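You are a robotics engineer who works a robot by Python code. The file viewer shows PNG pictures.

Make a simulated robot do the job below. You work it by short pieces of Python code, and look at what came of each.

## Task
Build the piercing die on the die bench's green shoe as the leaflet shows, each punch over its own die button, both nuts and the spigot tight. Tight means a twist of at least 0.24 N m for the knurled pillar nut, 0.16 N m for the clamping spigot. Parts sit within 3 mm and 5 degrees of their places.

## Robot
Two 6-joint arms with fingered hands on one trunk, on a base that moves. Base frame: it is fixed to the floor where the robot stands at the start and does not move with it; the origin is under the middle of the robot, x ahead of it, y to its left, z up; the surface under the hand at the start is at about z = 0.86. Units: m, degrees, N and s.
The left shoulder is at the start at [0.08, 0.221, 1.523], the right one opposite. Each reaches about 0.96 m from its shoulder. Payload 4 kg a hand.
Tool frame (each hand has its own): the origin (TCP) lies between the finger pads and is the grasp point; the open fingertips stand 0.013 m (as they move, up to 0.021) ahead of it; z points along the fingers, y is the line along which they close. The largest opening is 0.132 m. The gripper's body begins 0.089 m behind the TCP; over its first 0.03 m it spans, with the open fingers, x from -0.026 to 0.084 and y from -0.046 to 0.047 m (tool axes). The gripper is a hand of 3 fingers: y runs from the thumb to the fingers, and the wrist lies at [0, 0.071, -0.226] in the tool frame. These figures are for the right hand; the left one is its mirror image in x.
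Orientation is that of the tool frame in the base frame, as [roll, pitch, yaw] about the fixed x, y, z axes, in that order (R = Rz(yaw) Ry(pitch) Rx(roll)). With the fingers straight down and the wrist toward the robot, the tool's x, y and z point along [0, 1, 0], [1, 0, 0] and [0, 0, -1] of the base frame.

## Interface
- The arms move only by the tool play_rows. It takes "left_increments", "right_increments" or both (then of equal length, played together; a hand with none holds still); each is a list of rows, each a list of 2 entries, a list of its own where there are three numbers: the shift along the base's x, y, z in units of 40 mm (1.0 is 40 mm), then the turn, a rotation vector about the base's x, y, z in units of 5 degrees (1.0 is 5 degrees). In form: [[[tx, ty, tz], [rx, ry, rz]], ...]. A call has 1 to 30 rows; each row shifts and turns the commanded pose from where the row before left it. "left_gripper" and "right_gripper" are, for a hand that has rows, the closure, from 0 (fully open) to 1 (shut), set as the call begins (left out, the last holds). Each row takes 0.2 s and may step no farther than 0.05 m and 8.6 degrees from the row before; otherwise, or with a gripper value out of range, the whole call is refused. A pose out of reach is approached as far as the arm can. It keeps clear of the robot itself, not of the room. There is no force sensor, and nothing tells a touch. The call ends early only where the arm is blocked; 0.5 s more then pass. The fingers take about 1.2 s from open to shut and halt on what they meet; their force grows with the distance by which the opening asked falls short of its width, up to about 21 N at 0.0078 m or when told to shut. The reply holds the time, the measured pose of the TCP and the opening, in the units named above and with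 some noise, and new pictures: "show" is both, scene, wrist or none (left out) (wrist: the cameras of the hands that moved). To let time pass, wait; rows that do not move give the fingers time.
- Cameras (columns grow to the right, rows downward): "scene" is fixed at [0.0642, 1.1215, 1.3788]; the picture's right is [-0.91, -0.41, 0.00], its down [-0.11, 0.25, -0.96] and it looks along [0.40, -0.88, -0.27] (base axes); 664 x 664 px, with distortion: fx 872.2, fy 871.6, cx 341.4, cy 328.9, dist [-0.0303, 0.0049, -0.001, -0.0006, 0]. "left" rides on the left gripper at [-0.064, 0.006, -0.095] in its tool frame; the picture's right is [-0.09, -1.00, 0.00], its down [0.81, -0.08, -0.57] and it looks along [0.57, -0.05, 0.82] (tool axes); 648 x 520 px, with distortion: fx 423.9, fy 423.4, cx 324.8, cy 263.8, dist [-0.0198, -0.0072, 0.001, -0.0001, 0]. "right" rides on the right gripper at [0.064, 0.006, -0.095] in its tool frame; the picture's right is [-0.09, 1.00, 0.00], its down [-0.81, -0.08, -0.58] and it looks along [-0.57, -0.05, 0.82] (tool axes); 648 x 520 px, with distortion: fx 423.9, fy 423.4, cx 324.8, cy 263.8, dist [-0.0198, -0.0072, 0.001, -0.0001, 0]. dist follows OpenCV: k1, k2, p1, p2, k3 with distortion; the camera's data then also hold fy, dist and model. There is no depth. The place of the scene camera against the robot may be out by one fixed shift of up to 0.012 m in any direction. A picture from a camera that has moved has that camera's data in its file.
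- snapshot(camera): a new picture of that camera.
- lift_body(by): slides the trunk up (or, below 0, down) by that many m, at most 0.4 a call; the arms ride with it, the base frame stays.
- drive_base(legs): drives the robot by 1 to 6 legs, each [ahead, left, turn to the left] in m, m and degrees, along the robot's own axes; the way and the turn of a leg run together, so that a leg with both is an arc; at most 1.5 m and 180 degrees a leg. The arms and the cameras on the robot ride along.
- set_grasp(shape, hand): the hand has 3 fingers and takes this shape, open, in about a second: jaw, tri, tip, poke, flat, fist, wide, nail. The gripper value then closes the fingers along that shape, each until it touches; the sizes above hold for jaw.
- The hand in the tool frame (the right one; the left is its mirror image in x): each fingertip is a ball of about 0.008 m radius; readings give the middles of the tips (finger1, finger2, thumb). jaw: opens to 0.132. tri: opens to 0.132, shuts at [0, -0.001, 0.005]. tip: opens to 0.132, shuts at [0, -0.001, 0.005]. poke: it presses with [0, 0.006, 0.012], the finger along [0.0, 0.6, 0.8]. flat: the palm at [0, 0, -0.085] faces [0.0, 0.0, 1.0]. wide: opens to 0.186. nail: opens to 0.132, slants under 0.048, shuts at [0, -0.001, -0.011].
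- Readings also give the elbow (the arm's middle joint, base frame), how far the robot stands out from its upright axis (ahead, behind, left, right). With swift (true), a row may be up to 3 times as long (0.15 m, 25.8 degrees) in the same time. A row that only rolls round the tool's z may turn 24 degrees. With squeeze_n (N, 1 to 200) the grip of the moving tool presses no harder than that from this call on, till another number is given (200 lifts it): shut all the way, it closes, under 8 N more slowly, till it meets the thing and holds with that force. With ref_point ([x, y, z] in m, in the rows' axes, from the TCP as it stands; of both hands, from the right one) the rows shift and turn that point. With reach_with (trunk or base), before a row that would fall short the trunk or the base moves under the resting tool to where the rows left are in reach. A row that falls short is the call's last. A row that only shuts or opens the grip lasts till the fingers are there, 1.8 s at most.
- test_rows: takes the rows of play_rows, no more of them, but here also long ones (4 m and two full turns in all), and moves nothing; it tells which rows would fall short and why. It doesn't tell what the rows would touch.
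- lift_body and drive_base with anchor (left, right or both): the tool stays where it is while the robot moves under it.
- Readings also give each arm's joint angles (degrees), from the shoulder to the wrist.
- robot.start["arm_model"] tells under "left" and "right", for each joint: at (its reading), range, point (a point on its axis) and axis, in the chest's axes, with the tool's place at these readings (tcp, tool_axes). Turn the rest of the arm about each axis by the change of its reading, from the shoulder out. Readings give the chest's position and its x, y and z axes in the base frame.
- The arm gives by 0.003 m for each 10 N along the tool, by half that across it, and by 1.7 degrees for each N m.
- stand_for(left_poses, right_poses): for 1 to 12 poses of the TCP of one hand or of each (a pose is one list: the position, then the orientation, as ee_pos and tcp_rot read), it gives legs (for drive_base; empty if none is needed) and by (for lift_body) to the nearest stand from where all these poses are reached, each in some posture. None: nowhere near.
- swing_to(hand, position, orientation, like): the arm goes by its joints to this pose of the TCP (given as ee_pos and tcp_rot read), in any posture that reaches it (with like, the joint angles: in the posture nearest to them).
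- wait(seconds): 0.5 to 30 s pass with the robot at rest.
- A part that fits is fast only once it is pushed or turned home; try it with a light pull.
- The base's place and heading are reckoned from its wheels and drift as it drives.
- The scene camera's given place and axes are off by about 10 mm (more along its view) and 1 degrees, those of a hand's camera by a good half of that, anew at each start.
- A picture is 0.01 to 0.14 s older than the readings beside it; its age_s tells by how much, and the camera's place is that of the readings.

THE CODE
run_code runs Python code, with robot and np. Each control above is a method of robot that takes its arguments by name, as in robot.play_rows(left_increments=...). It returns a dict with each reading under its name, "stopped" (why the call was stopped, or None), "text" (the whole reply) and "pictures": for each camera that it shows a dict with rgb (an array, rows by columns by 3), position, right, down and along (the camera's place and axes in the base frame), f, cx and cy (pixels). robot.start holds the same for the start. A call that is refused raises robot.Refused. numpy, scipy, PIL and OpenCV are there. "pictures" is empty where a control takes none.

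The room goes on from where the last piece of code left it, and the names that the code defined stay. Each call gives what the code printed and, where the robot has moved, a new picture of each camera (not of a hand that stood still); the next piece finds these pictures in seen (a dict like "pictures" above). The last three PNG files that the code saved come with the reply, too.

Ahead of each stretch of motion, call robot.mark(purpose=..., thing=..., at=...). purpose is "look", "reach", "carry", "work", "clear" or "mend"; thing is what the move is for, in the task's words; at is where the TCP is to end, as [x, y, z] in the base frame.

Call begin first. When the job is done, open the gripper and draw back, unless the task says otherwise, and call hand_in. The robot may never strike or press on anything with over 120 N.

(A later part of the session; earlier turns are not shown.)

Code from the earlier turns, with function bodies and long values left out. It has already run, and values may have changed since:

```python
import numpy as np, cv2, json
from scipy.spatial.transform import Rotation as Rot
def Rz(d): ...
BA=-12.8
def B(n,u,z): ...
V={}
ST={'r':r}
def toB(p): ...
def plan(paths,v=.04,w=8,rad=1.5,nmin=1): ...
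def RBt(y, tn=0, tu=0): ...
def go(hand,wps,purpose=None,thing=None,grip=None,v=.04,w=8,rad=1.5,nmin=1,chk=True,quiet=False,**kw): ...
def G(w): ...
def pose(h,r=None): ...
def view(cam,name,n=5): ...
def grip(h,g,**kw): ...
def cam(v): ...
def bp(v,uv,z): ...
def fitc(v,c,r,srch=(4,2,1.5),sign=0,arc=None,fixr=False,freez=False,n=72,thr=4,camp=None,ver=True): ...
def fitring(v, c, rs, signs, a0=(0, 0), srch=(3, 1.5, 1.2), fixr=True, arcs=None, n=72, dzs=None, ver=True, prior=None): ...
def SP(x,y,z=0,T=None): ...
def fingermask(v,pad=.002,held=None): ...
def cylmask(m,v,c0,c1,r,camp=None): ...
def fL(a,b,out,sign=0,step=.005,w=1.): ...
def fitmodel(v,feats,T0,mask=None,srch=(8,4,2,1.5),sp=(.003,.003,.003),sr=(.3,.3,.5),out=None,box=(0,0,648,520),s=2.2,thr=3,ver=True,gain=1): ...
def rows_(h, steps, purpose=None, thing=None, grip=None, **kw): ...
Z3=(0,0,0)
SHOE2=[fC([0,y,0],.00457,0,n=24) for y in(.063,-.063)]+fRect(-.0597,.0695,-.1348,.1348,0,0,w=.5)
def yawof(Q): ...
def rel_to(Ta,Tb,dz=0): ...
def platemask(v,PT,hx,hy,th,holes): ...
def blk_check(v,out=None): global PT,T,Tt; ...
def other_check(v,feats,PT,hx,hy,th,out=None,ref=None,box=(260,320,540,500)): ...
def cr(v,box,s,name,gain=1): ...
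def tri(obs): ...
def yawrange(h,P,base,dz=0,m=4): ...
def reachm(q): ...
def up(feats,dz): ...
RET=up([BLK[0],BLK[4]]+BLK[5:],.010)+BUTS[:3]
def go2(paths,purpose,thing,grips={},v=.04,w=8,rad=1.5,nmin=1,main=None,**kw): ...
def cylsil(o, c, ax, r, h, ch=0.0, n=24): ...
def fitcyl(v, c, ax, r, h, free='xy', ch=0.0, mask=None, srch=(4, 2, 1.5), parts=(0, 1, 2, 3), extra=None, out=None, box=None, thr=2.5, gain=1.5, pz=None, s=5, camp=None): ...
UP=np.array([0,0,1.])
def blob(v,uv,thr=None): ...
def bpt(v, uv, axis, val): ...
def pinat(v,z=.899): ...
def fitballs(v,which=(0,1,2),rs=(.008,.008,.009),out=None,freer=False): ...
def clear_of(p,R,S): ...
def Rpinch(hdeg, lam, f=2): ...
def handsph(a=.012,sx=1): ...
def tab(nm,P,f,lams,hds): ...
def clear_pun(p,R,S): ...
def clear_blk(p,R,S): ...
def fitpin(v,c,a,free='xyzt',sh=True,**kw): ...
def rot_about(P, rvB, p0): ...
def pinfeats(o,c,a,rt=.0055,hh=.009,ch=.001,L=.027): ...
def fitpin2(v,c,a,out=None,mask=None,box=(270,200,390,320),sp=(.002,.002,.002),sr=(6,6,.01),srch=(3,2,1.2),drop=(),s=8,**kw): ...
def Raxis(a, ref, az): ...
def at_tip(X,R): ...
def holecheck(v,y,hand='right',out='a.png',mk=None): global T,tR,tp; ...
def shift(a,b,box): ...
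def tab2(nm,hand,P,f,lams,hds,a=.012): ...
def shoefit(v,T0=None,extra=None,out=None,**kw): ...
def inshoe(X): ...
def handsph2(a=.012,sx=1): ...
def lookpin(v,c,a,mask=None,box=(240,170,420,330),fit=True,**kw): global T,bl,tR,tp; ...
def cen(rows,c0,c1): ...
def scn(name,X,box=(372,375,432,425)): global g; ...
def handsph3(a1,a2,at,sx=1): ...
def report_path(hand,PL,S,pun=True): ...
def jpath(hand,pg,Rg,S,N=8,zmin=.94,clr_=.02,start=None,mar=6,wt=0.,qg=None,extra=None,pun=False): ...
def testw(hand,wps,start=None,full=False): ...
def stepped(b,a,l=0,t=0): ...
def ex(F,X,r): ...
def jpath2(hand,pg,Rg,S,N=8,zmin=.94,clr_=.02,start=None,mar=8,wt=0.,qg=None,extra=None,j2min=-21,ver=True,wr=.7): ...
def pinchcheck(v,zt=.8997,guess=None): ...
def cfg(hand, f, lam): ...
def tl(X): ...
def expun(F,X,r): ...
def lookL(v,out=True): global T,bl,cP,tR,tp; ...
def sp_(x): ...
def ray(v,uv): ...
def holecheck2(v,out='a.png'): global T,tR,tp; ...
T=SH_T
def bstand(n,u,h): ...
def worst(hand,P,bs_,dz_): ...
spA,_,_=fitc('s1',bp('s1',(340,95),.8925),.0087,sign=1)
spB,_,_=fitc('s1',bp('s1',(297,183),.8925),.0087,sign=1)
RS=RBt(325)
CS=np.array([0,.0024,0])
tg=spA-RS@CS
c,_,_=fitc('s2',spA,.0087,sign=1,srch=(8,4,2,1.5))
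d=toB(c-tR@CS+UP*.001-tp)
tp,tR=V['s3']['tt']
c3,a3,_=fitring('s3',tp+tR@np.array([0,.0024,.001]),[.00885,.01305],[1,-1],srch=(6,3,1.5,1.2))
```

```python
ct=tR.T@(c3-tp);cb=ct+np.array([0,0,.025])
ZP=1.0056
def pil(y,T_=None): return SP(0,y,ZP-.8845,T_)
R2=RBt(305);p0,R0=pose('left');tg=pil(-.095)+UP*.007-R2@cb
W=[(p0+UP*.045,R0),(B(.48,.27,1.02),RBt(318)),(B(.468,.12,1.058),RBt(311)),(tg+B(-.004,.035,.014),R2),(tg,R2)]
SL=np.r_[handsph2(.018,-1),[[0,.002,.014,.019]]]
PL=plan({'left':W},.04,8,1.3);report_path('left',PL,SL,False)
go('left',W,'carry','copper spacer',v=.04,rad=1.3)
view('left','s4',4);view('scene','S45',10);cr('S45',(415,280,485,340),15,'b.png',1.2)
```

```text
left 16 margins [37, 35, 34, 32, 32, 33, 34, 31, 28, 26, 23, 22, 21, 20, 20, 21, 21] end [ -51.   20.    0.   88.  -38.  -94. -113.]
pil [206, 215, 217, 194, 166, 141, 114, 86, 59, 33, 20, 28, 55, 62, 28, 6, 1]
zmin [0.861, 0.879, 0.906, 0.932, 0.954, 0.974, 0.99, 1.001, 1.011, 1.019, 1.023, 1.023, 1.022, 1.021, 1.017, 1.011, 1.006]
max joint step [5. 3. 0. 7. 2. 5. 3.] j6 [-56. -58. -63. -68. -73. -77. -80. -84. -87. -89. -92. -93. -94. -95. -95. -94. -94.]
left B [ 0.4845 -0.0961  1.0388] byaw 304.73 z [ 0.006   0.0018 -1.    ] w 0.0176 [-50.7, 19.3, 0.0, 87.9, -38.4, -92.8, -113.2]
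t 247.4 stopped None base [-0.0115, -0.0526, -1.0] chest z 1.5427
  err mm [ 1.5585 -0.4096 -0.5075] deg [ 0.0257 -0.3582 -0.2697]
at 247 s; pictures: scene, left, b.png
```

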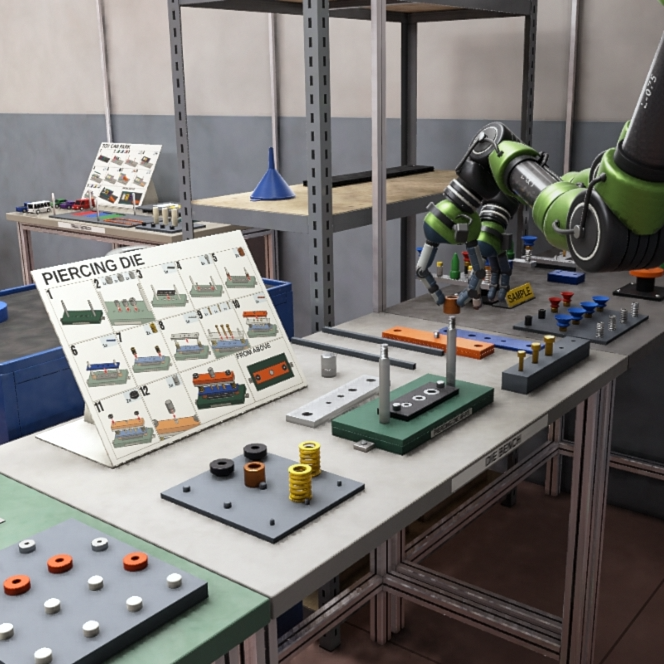

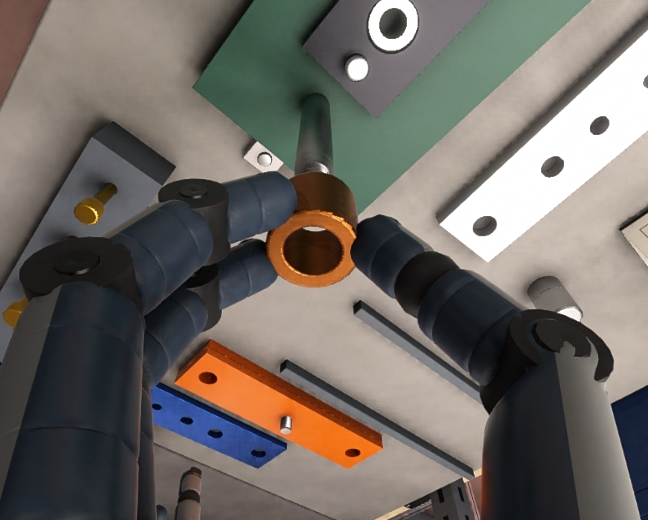

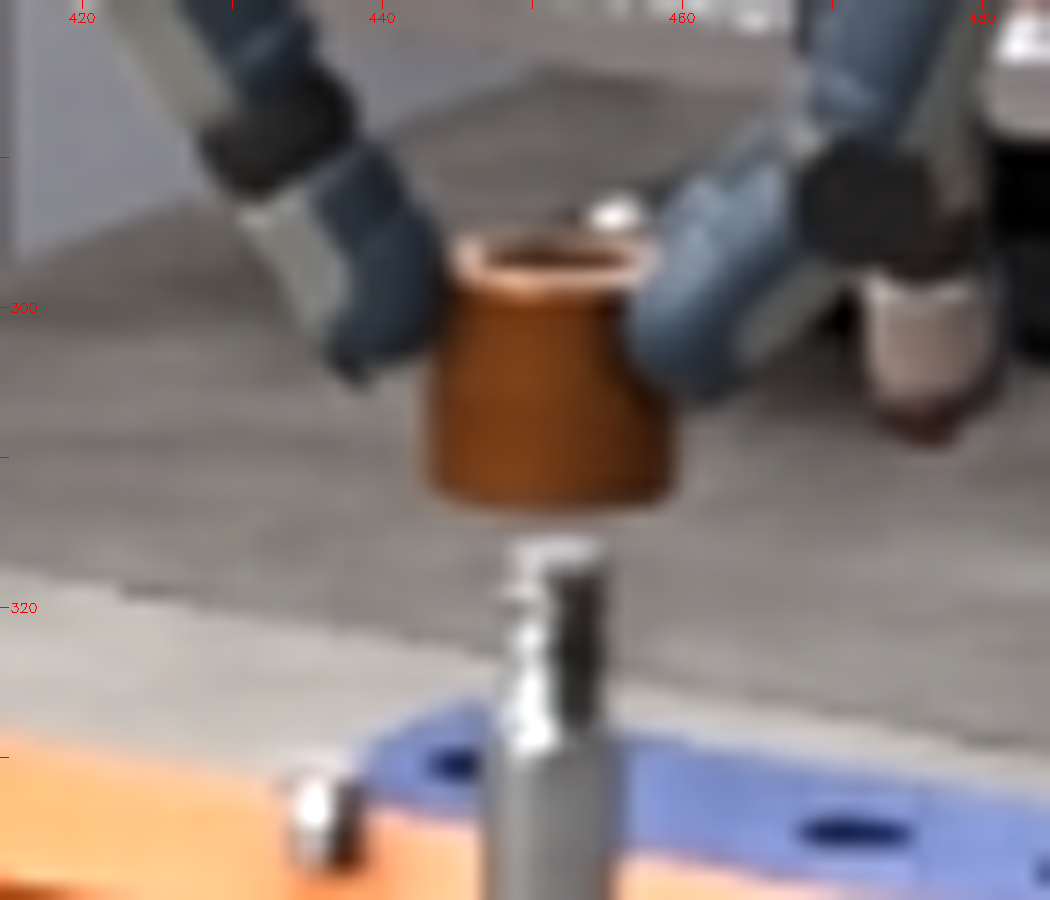

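```python
def pilfeats(v,T_,y,z0=.003,z1=.092):
    o,_=cam(v);ol=T_[1].T@(o-T_[0])-[0,y,0];az=np.arctan2(ol[1],ol[0]);al=np.arccos(min(.99,.008/np.hypot(*ol[:2])));F=[]
    for sg in(1,-1):
        e=np.array([np.cos(az+sg*al),np.sin(az+sg*al),0]);F.append(fL(.008*e+[0,y,z0],.008*e+[0,y,z1],e,step=.004))
    return F
def ringcheck(v,y,ct,rs=(.00885,.01305),h=.025,ro=.015,out='a.png',feats=None,mk=None,z0=.003):
    global T,tp,tR
    tp,tR=V[v]['tt']
    c,a,_=fitring(v,tp+tR@ct,list(rs),[1,-1],a0=Rot.align_vectors([-tR[:,2]],[[0,0,1]])[0].as_rotvec()[:2],srch=(4,2.5,1.5,1.2),prior=((tp+tR@ct)[2],.0007))
    m=fingermask(v);cylmask(m,v,c,c-a*h,ro+.001)
    if mk: mk(m)
    T=fitmodel(v,(SHOE2[2:]+RET if feats is None else feats)+pilfeats(v,T,y,z0),T,m,srch=(8,4,2,1.5),sp=(.003,.003,.002),sr=(.3,.3,.5),out=out,gain=1.4)
    d=T[1].T@(c-a*h-pil(y,T));print('shoe',toB(T[0])*1000,'%.2f'%yawof(T[1]),'bottom-pillar top mm',d*1000,'top',T[1].T@(c-pil(y,T))*1000);return toB(T[1]@d),c,a
d,c,a=ringcheck('s4',-.095,ct)
```

```text
s4 B [ 483.2138  -98.4897 1037.2314] tool [1.1986 2.4081 1.518 ] lean B deg [0.3208 0.6708] lean tool [-0.2577 -0.9874] inl 73 92 rms 0.28 bias -0.03
s4 shift mm [0.4723 0.1651 0.5444] rot deg [ 0.1535 -0.0128 -0.0788]
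    [('l[-60.   0.   0.]', 11, 11, 0.24), ('l[70.  0.  0.]', 32, 32, -0.39), ('l[   5. -135.    0.]', 14, 14, -0.08), ('c[  0. -63.   0.]', 10, 48, 0.04), ('l[-28.   0.   0.]', 3, 5, 0.99), ('l[28.  0.  0.]', 15, 15, 0.26), ('l[  0. -75.   0.]', 10, 11, -0.09), ('c[  0. -36.  10.]', 40, 40, 0.18), ('l[ -7. -99.  48.]', 21, 22, 0.27), ('l[  6. -89.  48.]', 22, 22, 0.27)]
shoe [485.4777  -2.8511 885.0444] -2.03 bottom-pillar top mm [ 1.0221 -0.6152  6.3455] top [ 1.1572 -0.2508 31.3424]
at 247 s; pictures: a.png
```

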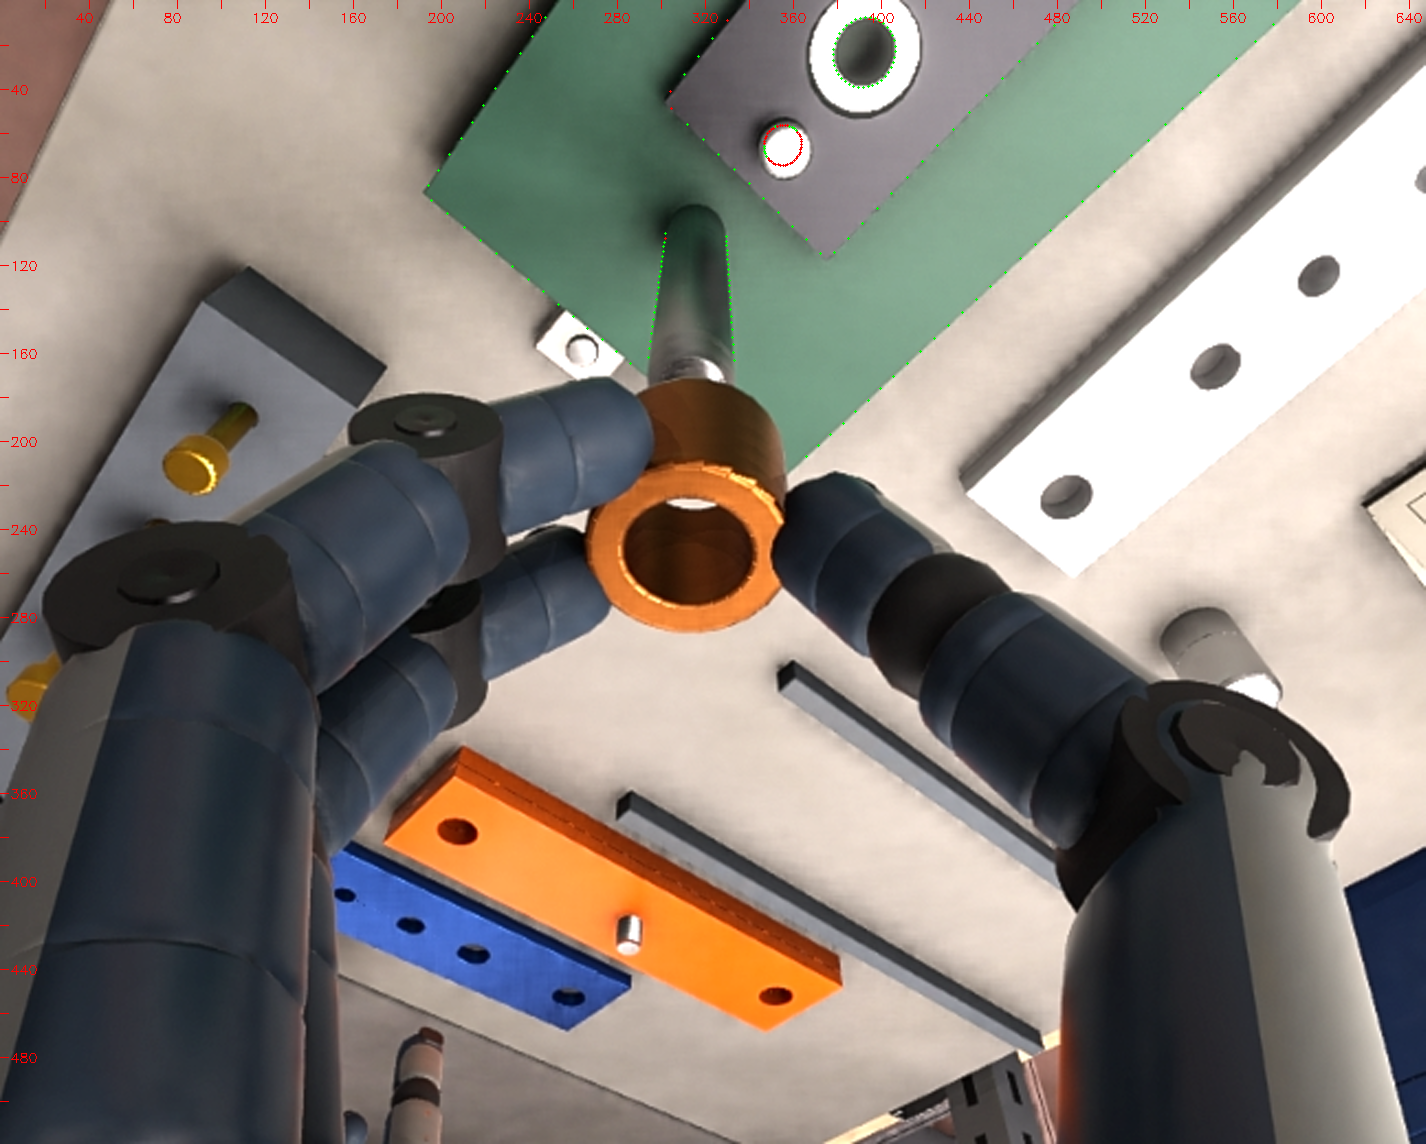

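```python
dz_=[.002,.004,.005,.006,.006,.006,.007,.010,.014,.016,.015,.011,.006,.002]
st=[((-d[0]*(i==0),-d[1]*(i==0),-z),Z3) for i,z in enumerate(dz_)]
rows_('left',st,'carry','copper spacer')
view('left','s5',3);view('scene','S46',6);cr('S46',(400,300,500,410),9,'b.png',1.3)
```

```text
cmd [  -0.9977    0.6679 -110.    ] moved [  -0.2038    1.7996 -108.9   ] now [484.3325 -95.6744 930.4   ] w 0.0164 t 250.5 None
at 251 s; pictures: scene, left, b.png
```

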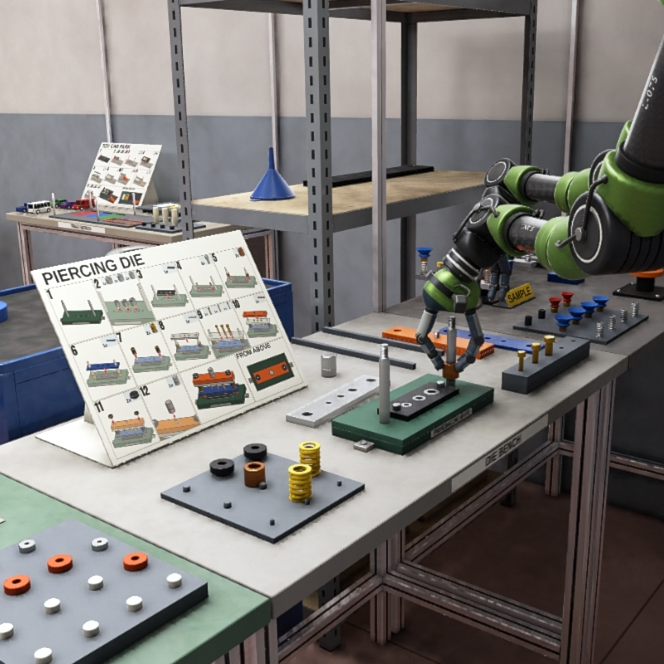

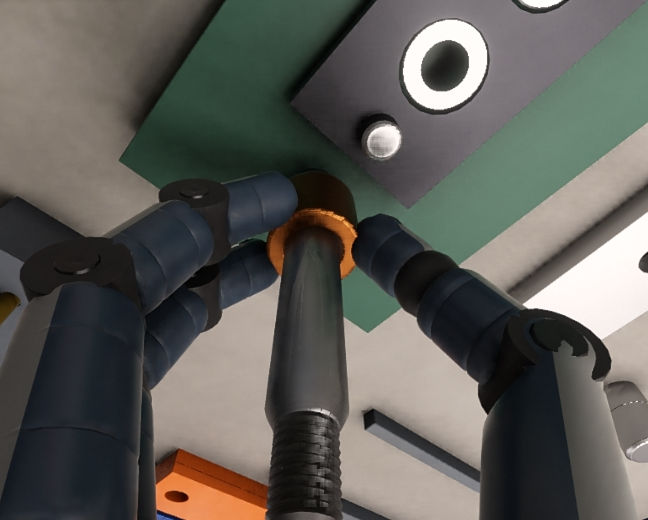

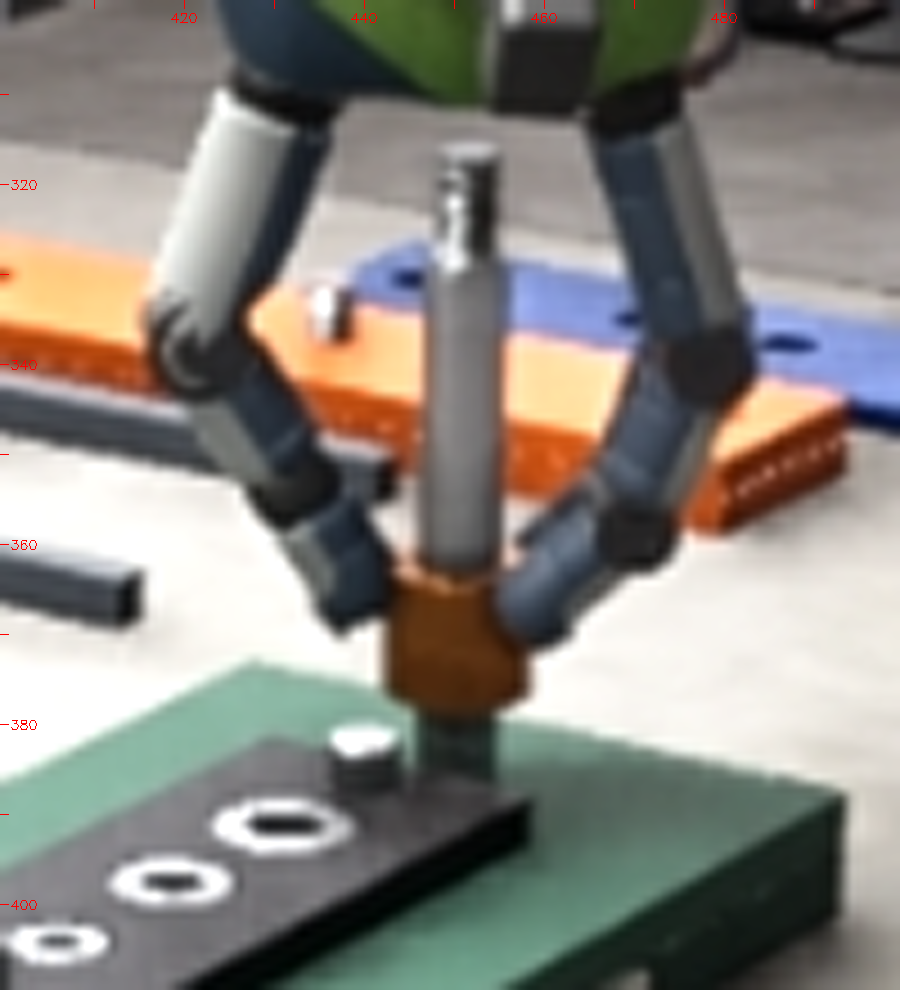

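```python
rows_('left',[((0,0,-.004),Z3),((0,0,-.003),Z3)],'carry','copper spacer')
p0,R0=pose('left');robot.mark(purpose='clear',thing='copper spacer',at=[float(x) for x in p0+UP*.115])
rows_('left',[(Z3,Z3),(Z3,Z3)],grip=G(.036))
view('scene','S47',6);cr('S47',(400,330,500,410),10,'b.png',1.3)
p0,R0=pose('left');tg=spB-RS@CS+B(-.0005,.0008,0)
W=[(np.r_[p0[:2],1.05],R0),(B(.488,.11,1.048),RBt(313)),(tg+B(-.004,-.03,.075),RBt(323)),(tg+UP*.019,RS)]
PL=plan({'left':W},.04,8,.7);report_path('left',PL,handsph2(.026,-1),False)
print([np.round(toB(p),3).tolist() for p,R in PL['left'][:9]])
```

```text
cmd [ 0.  0. -7.] moved [-0.5762  0.2793 -8.5   ] now [483.7563 -95.3951 921.9   ] w 0.0164 t 251.4 None
cmd [0 0 0] moved [0.47   1.5424 0.5   ] now [484.2263 -93.8527 922.4   ] w 0.0377 t 252.7 None
left 17 margins [37, 34, 30, 25, 21, 20, 21, 22, 23, 25, 28, 31, 35, 39, 40, 40, 43, 44] end [   0.   14.    0.   74.  -30.  -61. -128.]
pil [2, 9, 9, 10, 26, 33, 57, 49, 31, 28, 20, 40, 67, 97, 130, 157, 172, 170]
zmin [0.908, 0.926, 0.962, 1.001, 1.031, 1.036, 1.036, 1.035, 1.035, 1.032, 1.021, 1.006, 0.991, 0.977, 0.961, 0.937, 0.91, 0.898]
max joint step [5. 3. 0. 6. 1. 5. 4.] j6 [-78. -81. -85. -90. -94. -95. -94. -93. -92. -90. -87. -84. -80. -76. -72. -68. -63. -61.]
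[[0.485, -0.096, 0.922], [0.485, -0.096, 0.94], [0.485, -0.096, 0.976], [0.485, -0.096, 1.015], [0.485, -0.086, 1.045], [0.485, -0.052, 1.05], [0.486, -0.012, 1.049], [0.487, 0.028, 1.049], [0.487, 0.067, 1.048]]
at 253 s; pictures: scene, left, b.png
```

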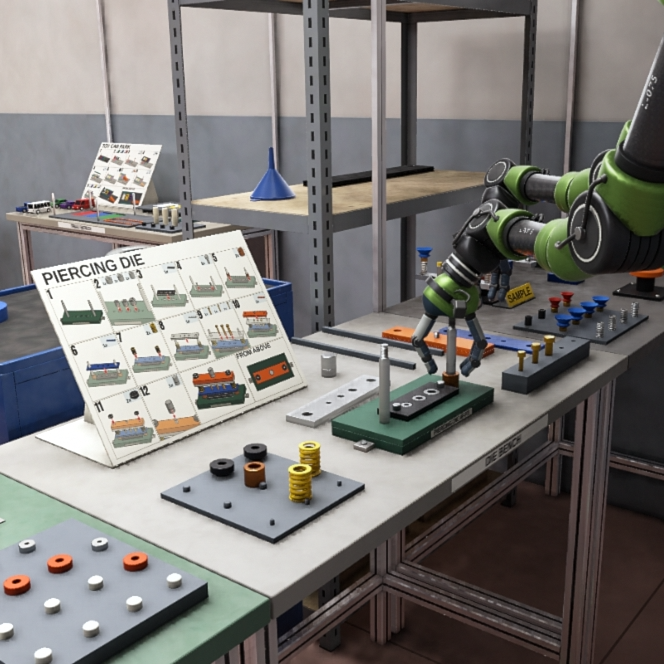

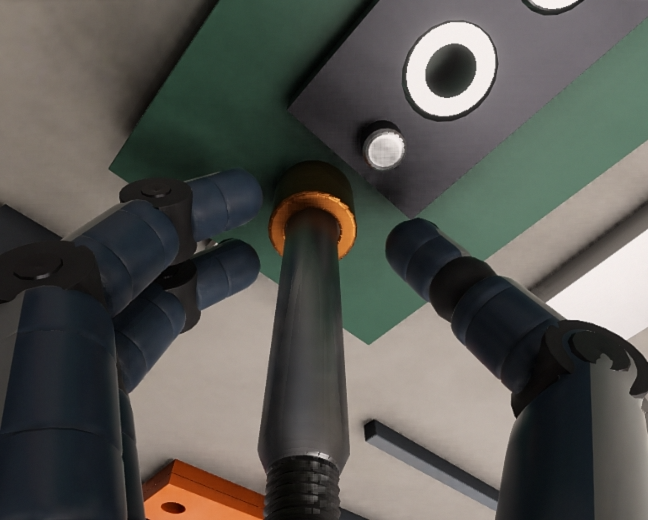

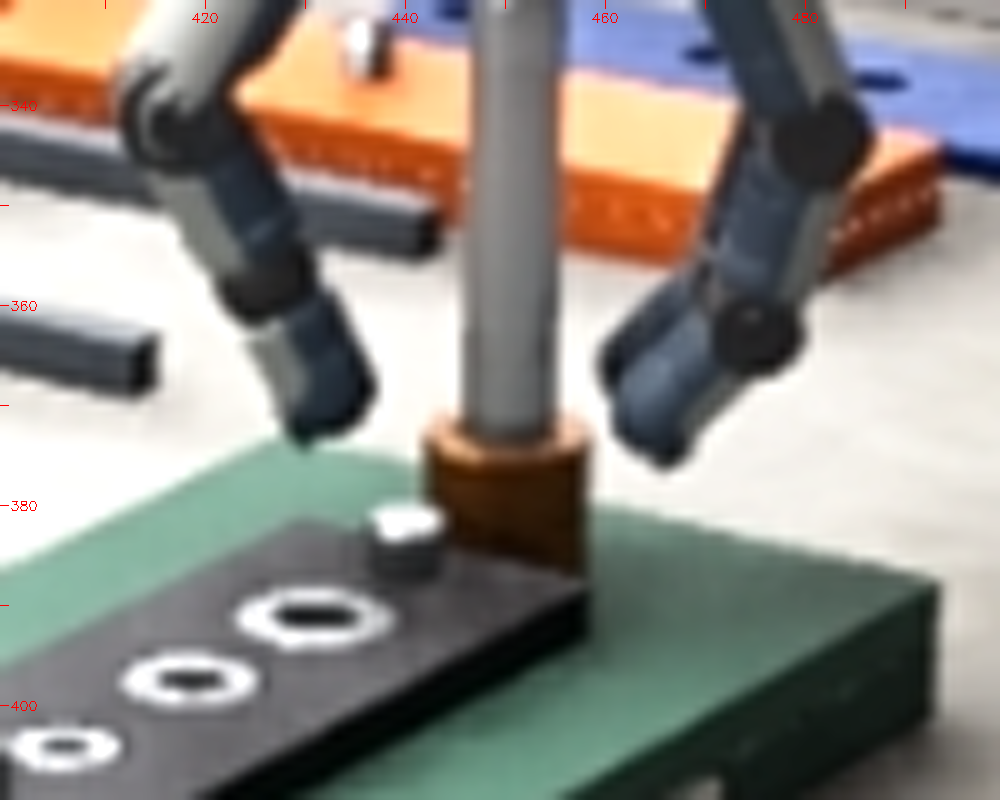

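```python
go('left',W,'reach','copper spacer',v=.04,rad=.7)
view('left','s6',3);tp,tR=V['s6']['tt']
c,_,_=fitc('s6',spB,.0087,sign=1,srch=(10,5,2,1.5));print(tR.T@(c-tp)*1000);cr('s6',(200,100,460,330),4,'a.png',1.1)
```

```text
left B [0.5371 0.3364 0.9107] byaw 325.15 z [ 0.0028 -0.0026 -1.    ] w 0.0378 [0.6, 14.1, 0.0, 73.9, -30.1, -59.8, -128.4]
t 256.7 stopped None base [-0.0115, -0.0525, -1.0] chest z 1.5424
  err mm [-1.4795  2.3743 -0.7588] deg [-0.1833 -0.1229  0.1451]
s6 B [536.5682 332.9836 892.5   ] dia 17.85 n 68/72 rms 0.26
[ 1.4609  3.0655 18.2486]
at 257 s; pictures: scene, left, a.png
```

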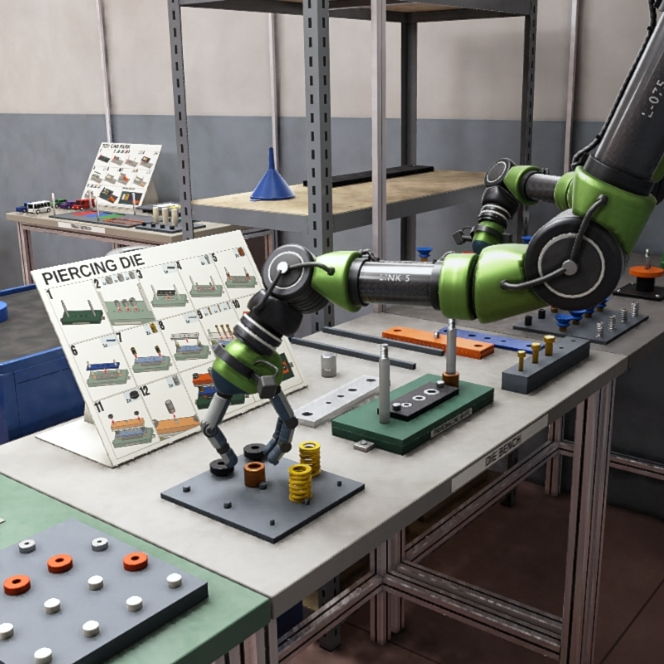

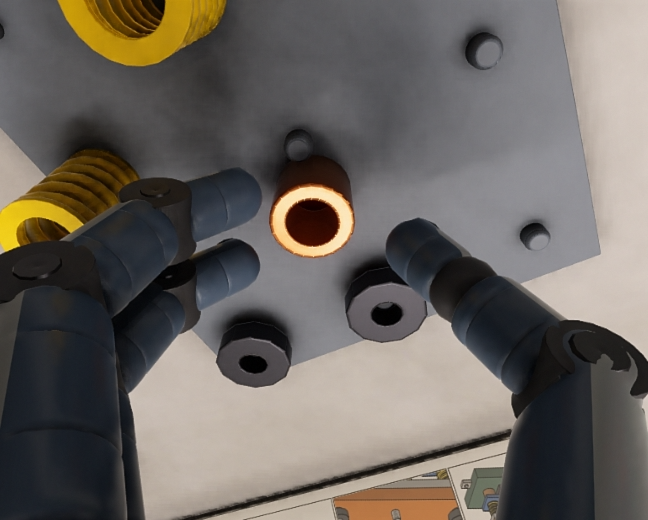

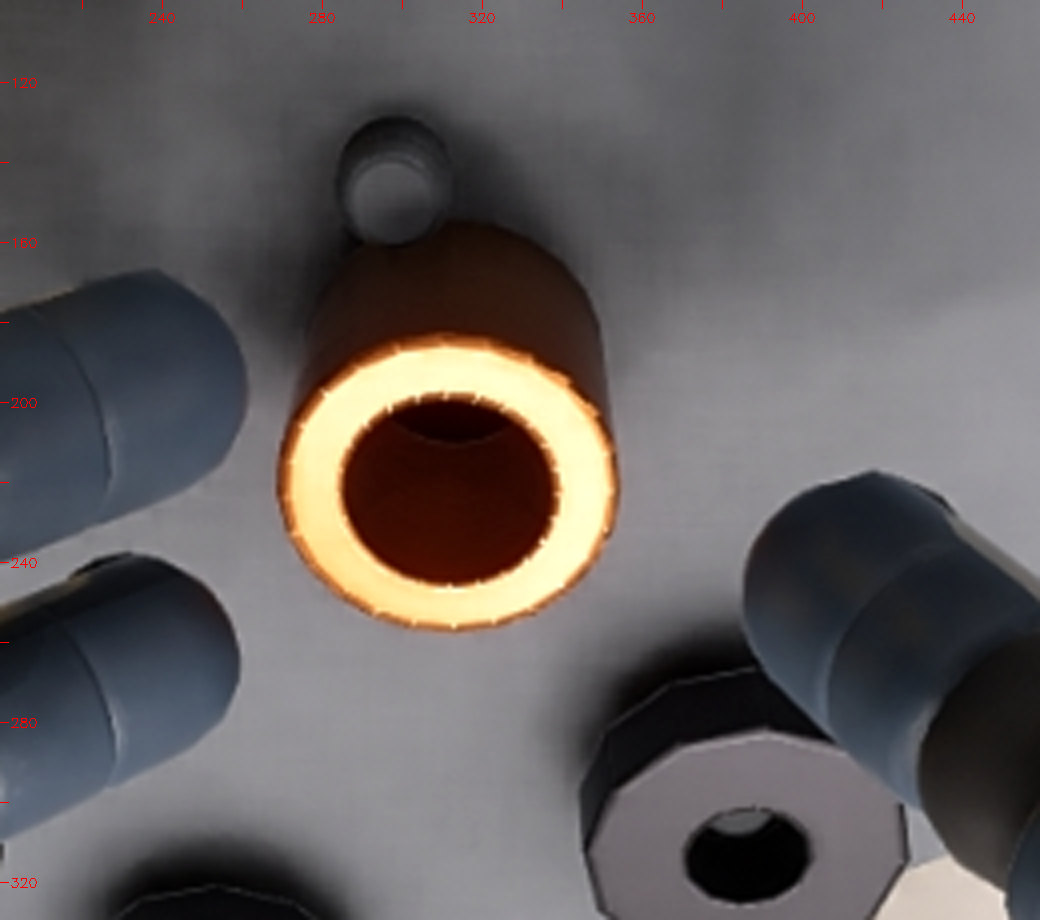

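```python
d=toB(c-tR@CS-UP*.0005-tp);print(d)
rows_('left',[(d*[.6,.6,.25],Z3),(d*[.4,.4,.4],Z3),(d*[0,0,.35],Z3)],'reach','copper spacer')
grip('left',1,squeeze_n=8)
view('left','s7',3);tp,tR=V['s7']['tt']
c3,a3,_=fitring('s7',tp+tR@np.array([0,.0024,.0]),[.00885,.01305],[1,-1],srch=(6,3,1.5,1.2))
ct=tR.T@(c3-tp);cb=ct+np.array([0,0,.025])
if abs(ct[2])<.0025 and .014<ST['r']['left_grip_width']<.024:
    R2=RBt(315);p0,R0=pose('left');tg=pil(.095)+UP*.007-R2@cb
    W=[(p0+UP*.05,R0),(tg+B(.012,.075,.012),RBt(318)),(tg+B(.002,.02,.012),R2),(tg,R2)]
    PL=plan({'left':W},.04,8,1.2);report_path('left',PL,SL,False)
    go('left',W,'carry','copper spacer',v=.04,rad=1.2)
    view('left','s8',4);view('scene','S48',10);cr('S48',(350,305,420,365),15,'b.png',1.2)
    d,c,a=ringcheck('s8',.095,ct)
```

```text
[ 0.0009 -0.0014 -0.0187]
cmd [  0.8696  -1.4291 -18.7426] moved [  1.8526  -1.8352 -19.    ] now [537.9612 332.2409 892.9   ] w 0.0378 t 257.8 None
w 0.0223 [[-0.0125, 0.0179, 0.0052], [0.012, 0.0176, 0.0048], [-0.0002, -0.0192, 0.0037]] None 259.3
s7 B [536.3451 331.0181 892.9471] tool [-0.2434  1.3365 -0.7502] lean B deg [-0.5046 -0.4874] lean tool [-0.0388  0.8034] inl 125 138 rms 0.23 bias 0.34
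left 10 margins [46, 44, 42, 41, 40, 35, 31, 27, 25, 24, 24] end [ -30.    8.    0.  103.  -35.  -91. -124.]
pil [158, 168, 169, 146, 116, 91, 69, 49, 23, 5, -2]
zmin [0.859, 0.877, 0.905, 0.931, 0.952, 0.973, 0.993, 1.008, 1.014, 1.01, 1.004]
max joint step [5. 2. 0. 7. 1. 5. 2.] j6 [-58. -61. -66. -71. -75. -80. -84. -88. -90. -91. -91.]
left B [0.4898 0.0944 1.0354] byaw 315.11 z [-0.0039  0.0045 -1.    ] w 0.0215 [-30.0, 8.0, 0.0, 103.0, -35.2, -90.3, -123.5]
t 261.8 stopped None base [-0.0115, -0.0526, -1.0] chest z 1.5433
  err mm [ 0.4232  1.6553 -1.4281] deg [0.3032 0.1614 0.1096]
s8 B [ 488.7181   93.2869 1036.045 ] tool [ 0.0156  1.5138 -0.624 ] lean B deg [-0.6614 -0.832 ] lean tool [-0.2239  1.0309] inl 111 130 rms 0.25 bias 0.45
s8 shift mm [ 1.2842 -1.2341  3.32  ] rot deg [-0.0197  0.3026 -0.194 ]
    [('l[-60.   0.   0.]', 41, 41, -0.1), ('l[  5. 135.   0.]', 12, 21, -0.13), ('c[ 0. 63.  0.]', 19, 41, -0.03), ('l[-28.   0.   0.]', 3, 12, -1.12), ('l[-6. 90. 48.]', 17, 19, 0.19), ('l[  4. 102.  48.]', 18, 18, 0.13)]
shoe [486.7163  -4.1388 888.3614] -2.22 bottom-pillar top mm [-2.1247  3.0893  1.3507] top [-2.5257  2.7735 26.3455]
at 262 s; pictures: scene, left, b.png, a.png
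```

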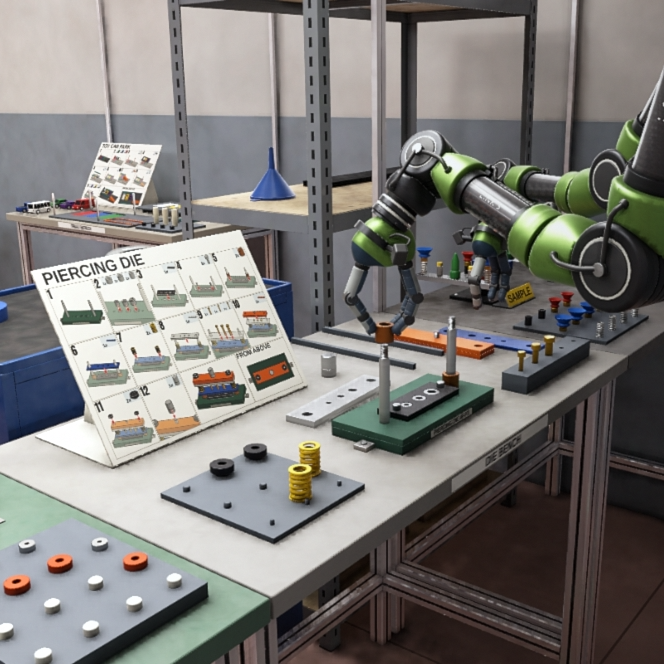

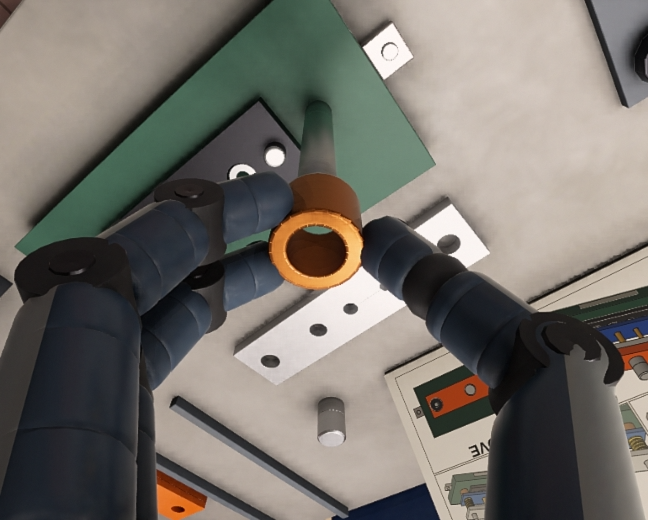

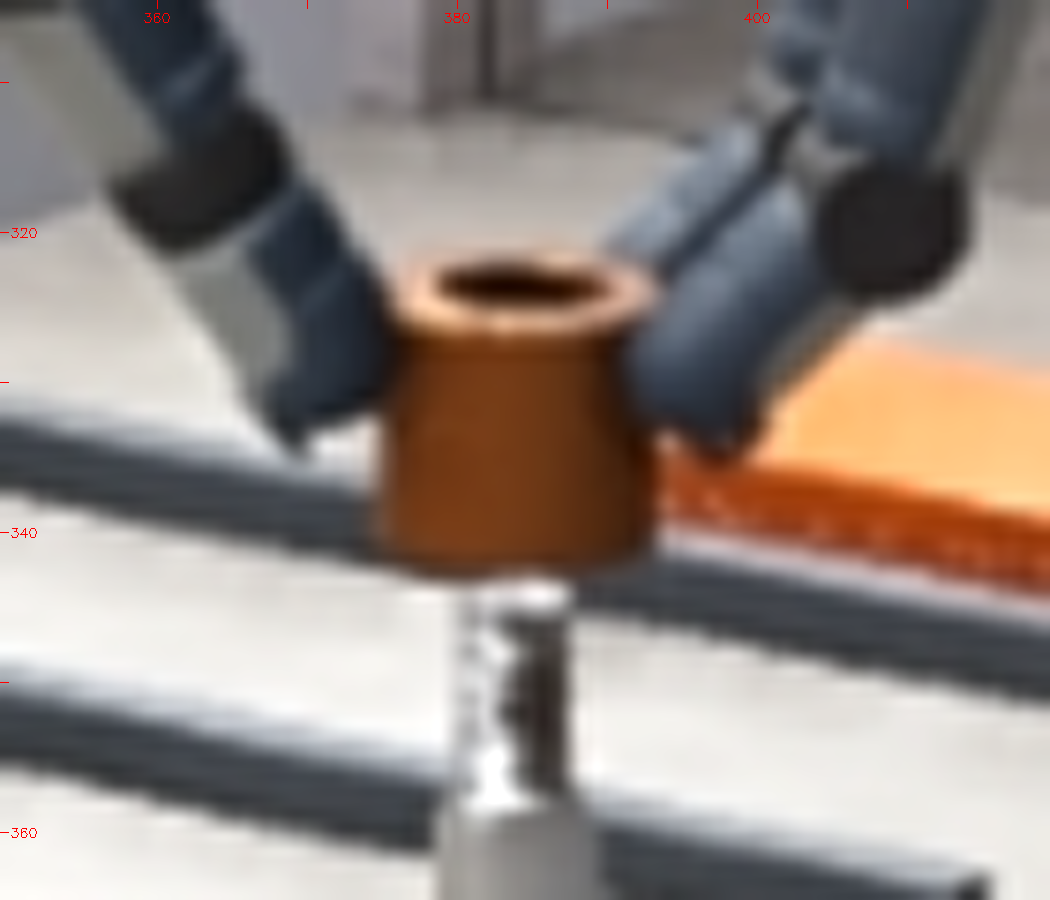

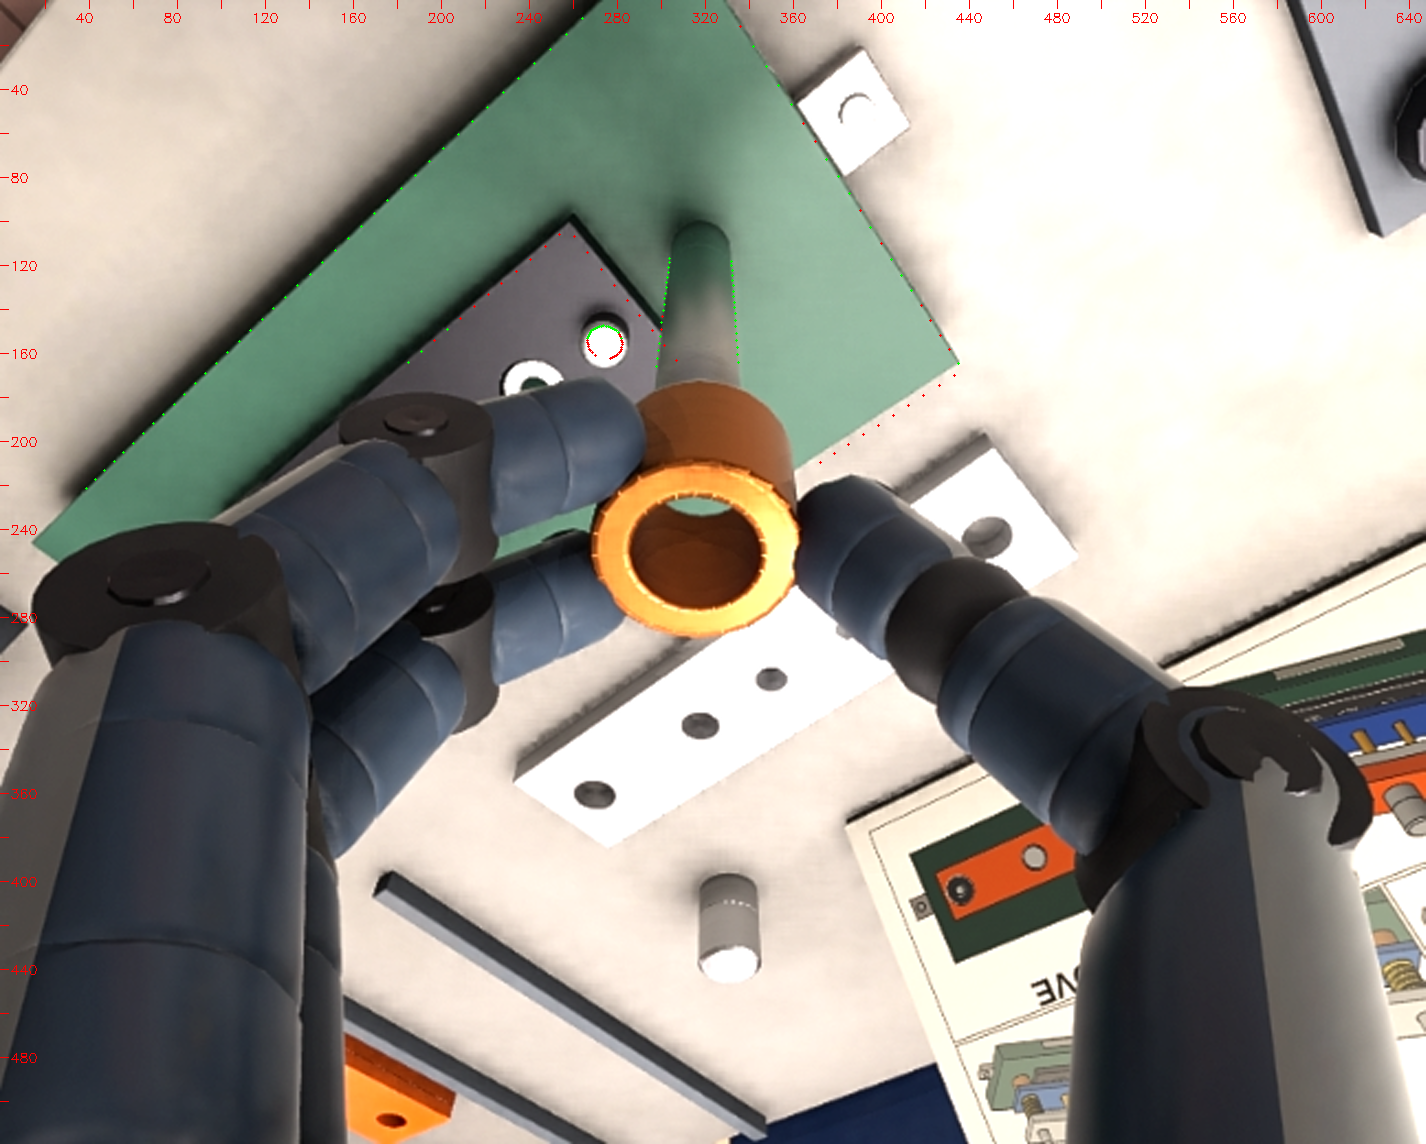

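```python
print([f['name'] for f in RET],[f['name'] for f in SHOE2])
RET2=[f for f in RET if '63' not in f['name']];SHF=SHOE2[2:]+RET2
T=(B(.4853,-.0029,.8847),Rz(BA-2.0))
d,c,a=ringcheck('s8',.095,ct,feats=SHF)
```

```text
['c[ 0. 63.  0.]', 'c[  0. -63.   0.]', 'l[-28.   0.   0.]', 'l[28.  0.  0.]', 'l[  0. -75.   0.]', 'l[ 0. 75.  0.]', 'c[ 0. 36. 10.]', 'c[ 0.  0. 10.]', 'c[  0. -36.  10.]'] ['c[ 0. 63.  0.]', 'c[  0. -63.   0.]', 'l[-60.   0.   0.]', 'l[70.  0.  0.]', 'l[   5. -135.    0.]', 'l[  5. 135.   0.]']
s8 B [ 488.7181   93.2869 1036.045 ] tool [ 0.0156  1.5138 -0.624 ] lean B deg [-0.6614 -0.832 ] lean tool [-0.2239  1.0309] inl 111 130 rms 0.25 bias 0.45
s8 shift mm [ 1.3319 -1.0716 -1.2036] rot deg [ 0.0388  0.1904 -0.1891]
    [('l[-60.   0.   0.]', 42, 42, -0.05), ('l[70.  0.  0.]', 10, 10, -0.07), ('l[  5. 135.   0.]', 11, 21, 0.42), ('l[-28.   0.   0.]', 13, 13, -0.05), ('l[ 0. 75.  0.]', 7, 9, -0.03), ('l[-6. 90. 48.]', 21, 21, 0.24), ('l[  4. 102.  48.]', 20, 20, 0.17)]
shoe [486.5937  -4.0174 883.4964] -2.19 bottom-pillar top mm [-1.7433  2.7739  6.3821] top [-2.1009  2.4169 31.377 ]
at 262 s; pictures: a.png
```

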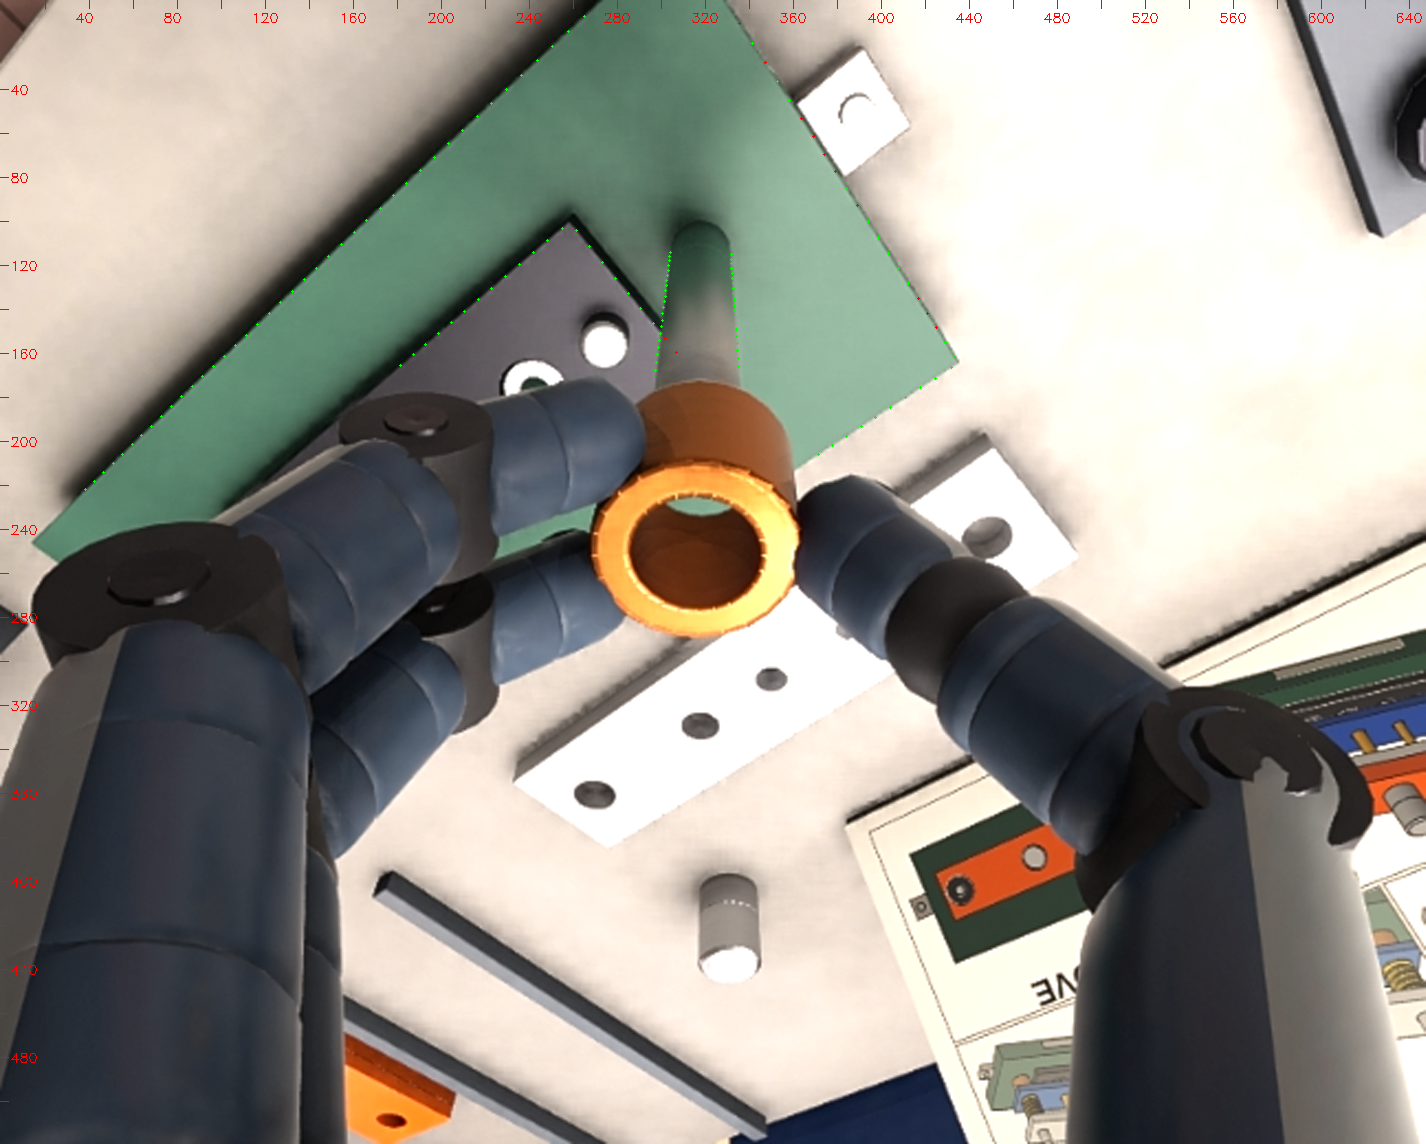

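```python
dz_=[.0005,.002,.004,.005,.006,.006,.006,.007,.010,.014,.016,.016,.012,.007,.002]
st=[((-d[0]*[.7,.3,0][min(i,2)],-d[1]*[.7,.3,0][min(i,2)],-z),Z3) for i,z in enumerate(dz_)]
rows_('left',st,'carry','copper spacer')
view('left','s9',2);cr('s9',(150,60,500,400),3,'a.png',1.2)
```

```text
cmd [   1.615    -2.8334 -113.5   ] moved [   1.6443   -1.3697 -112.    ] now [490.8932  92.5567 925.4   ] w 0.022 t 265.2 None
at 265 s; pictures: scene, left, a.png
```

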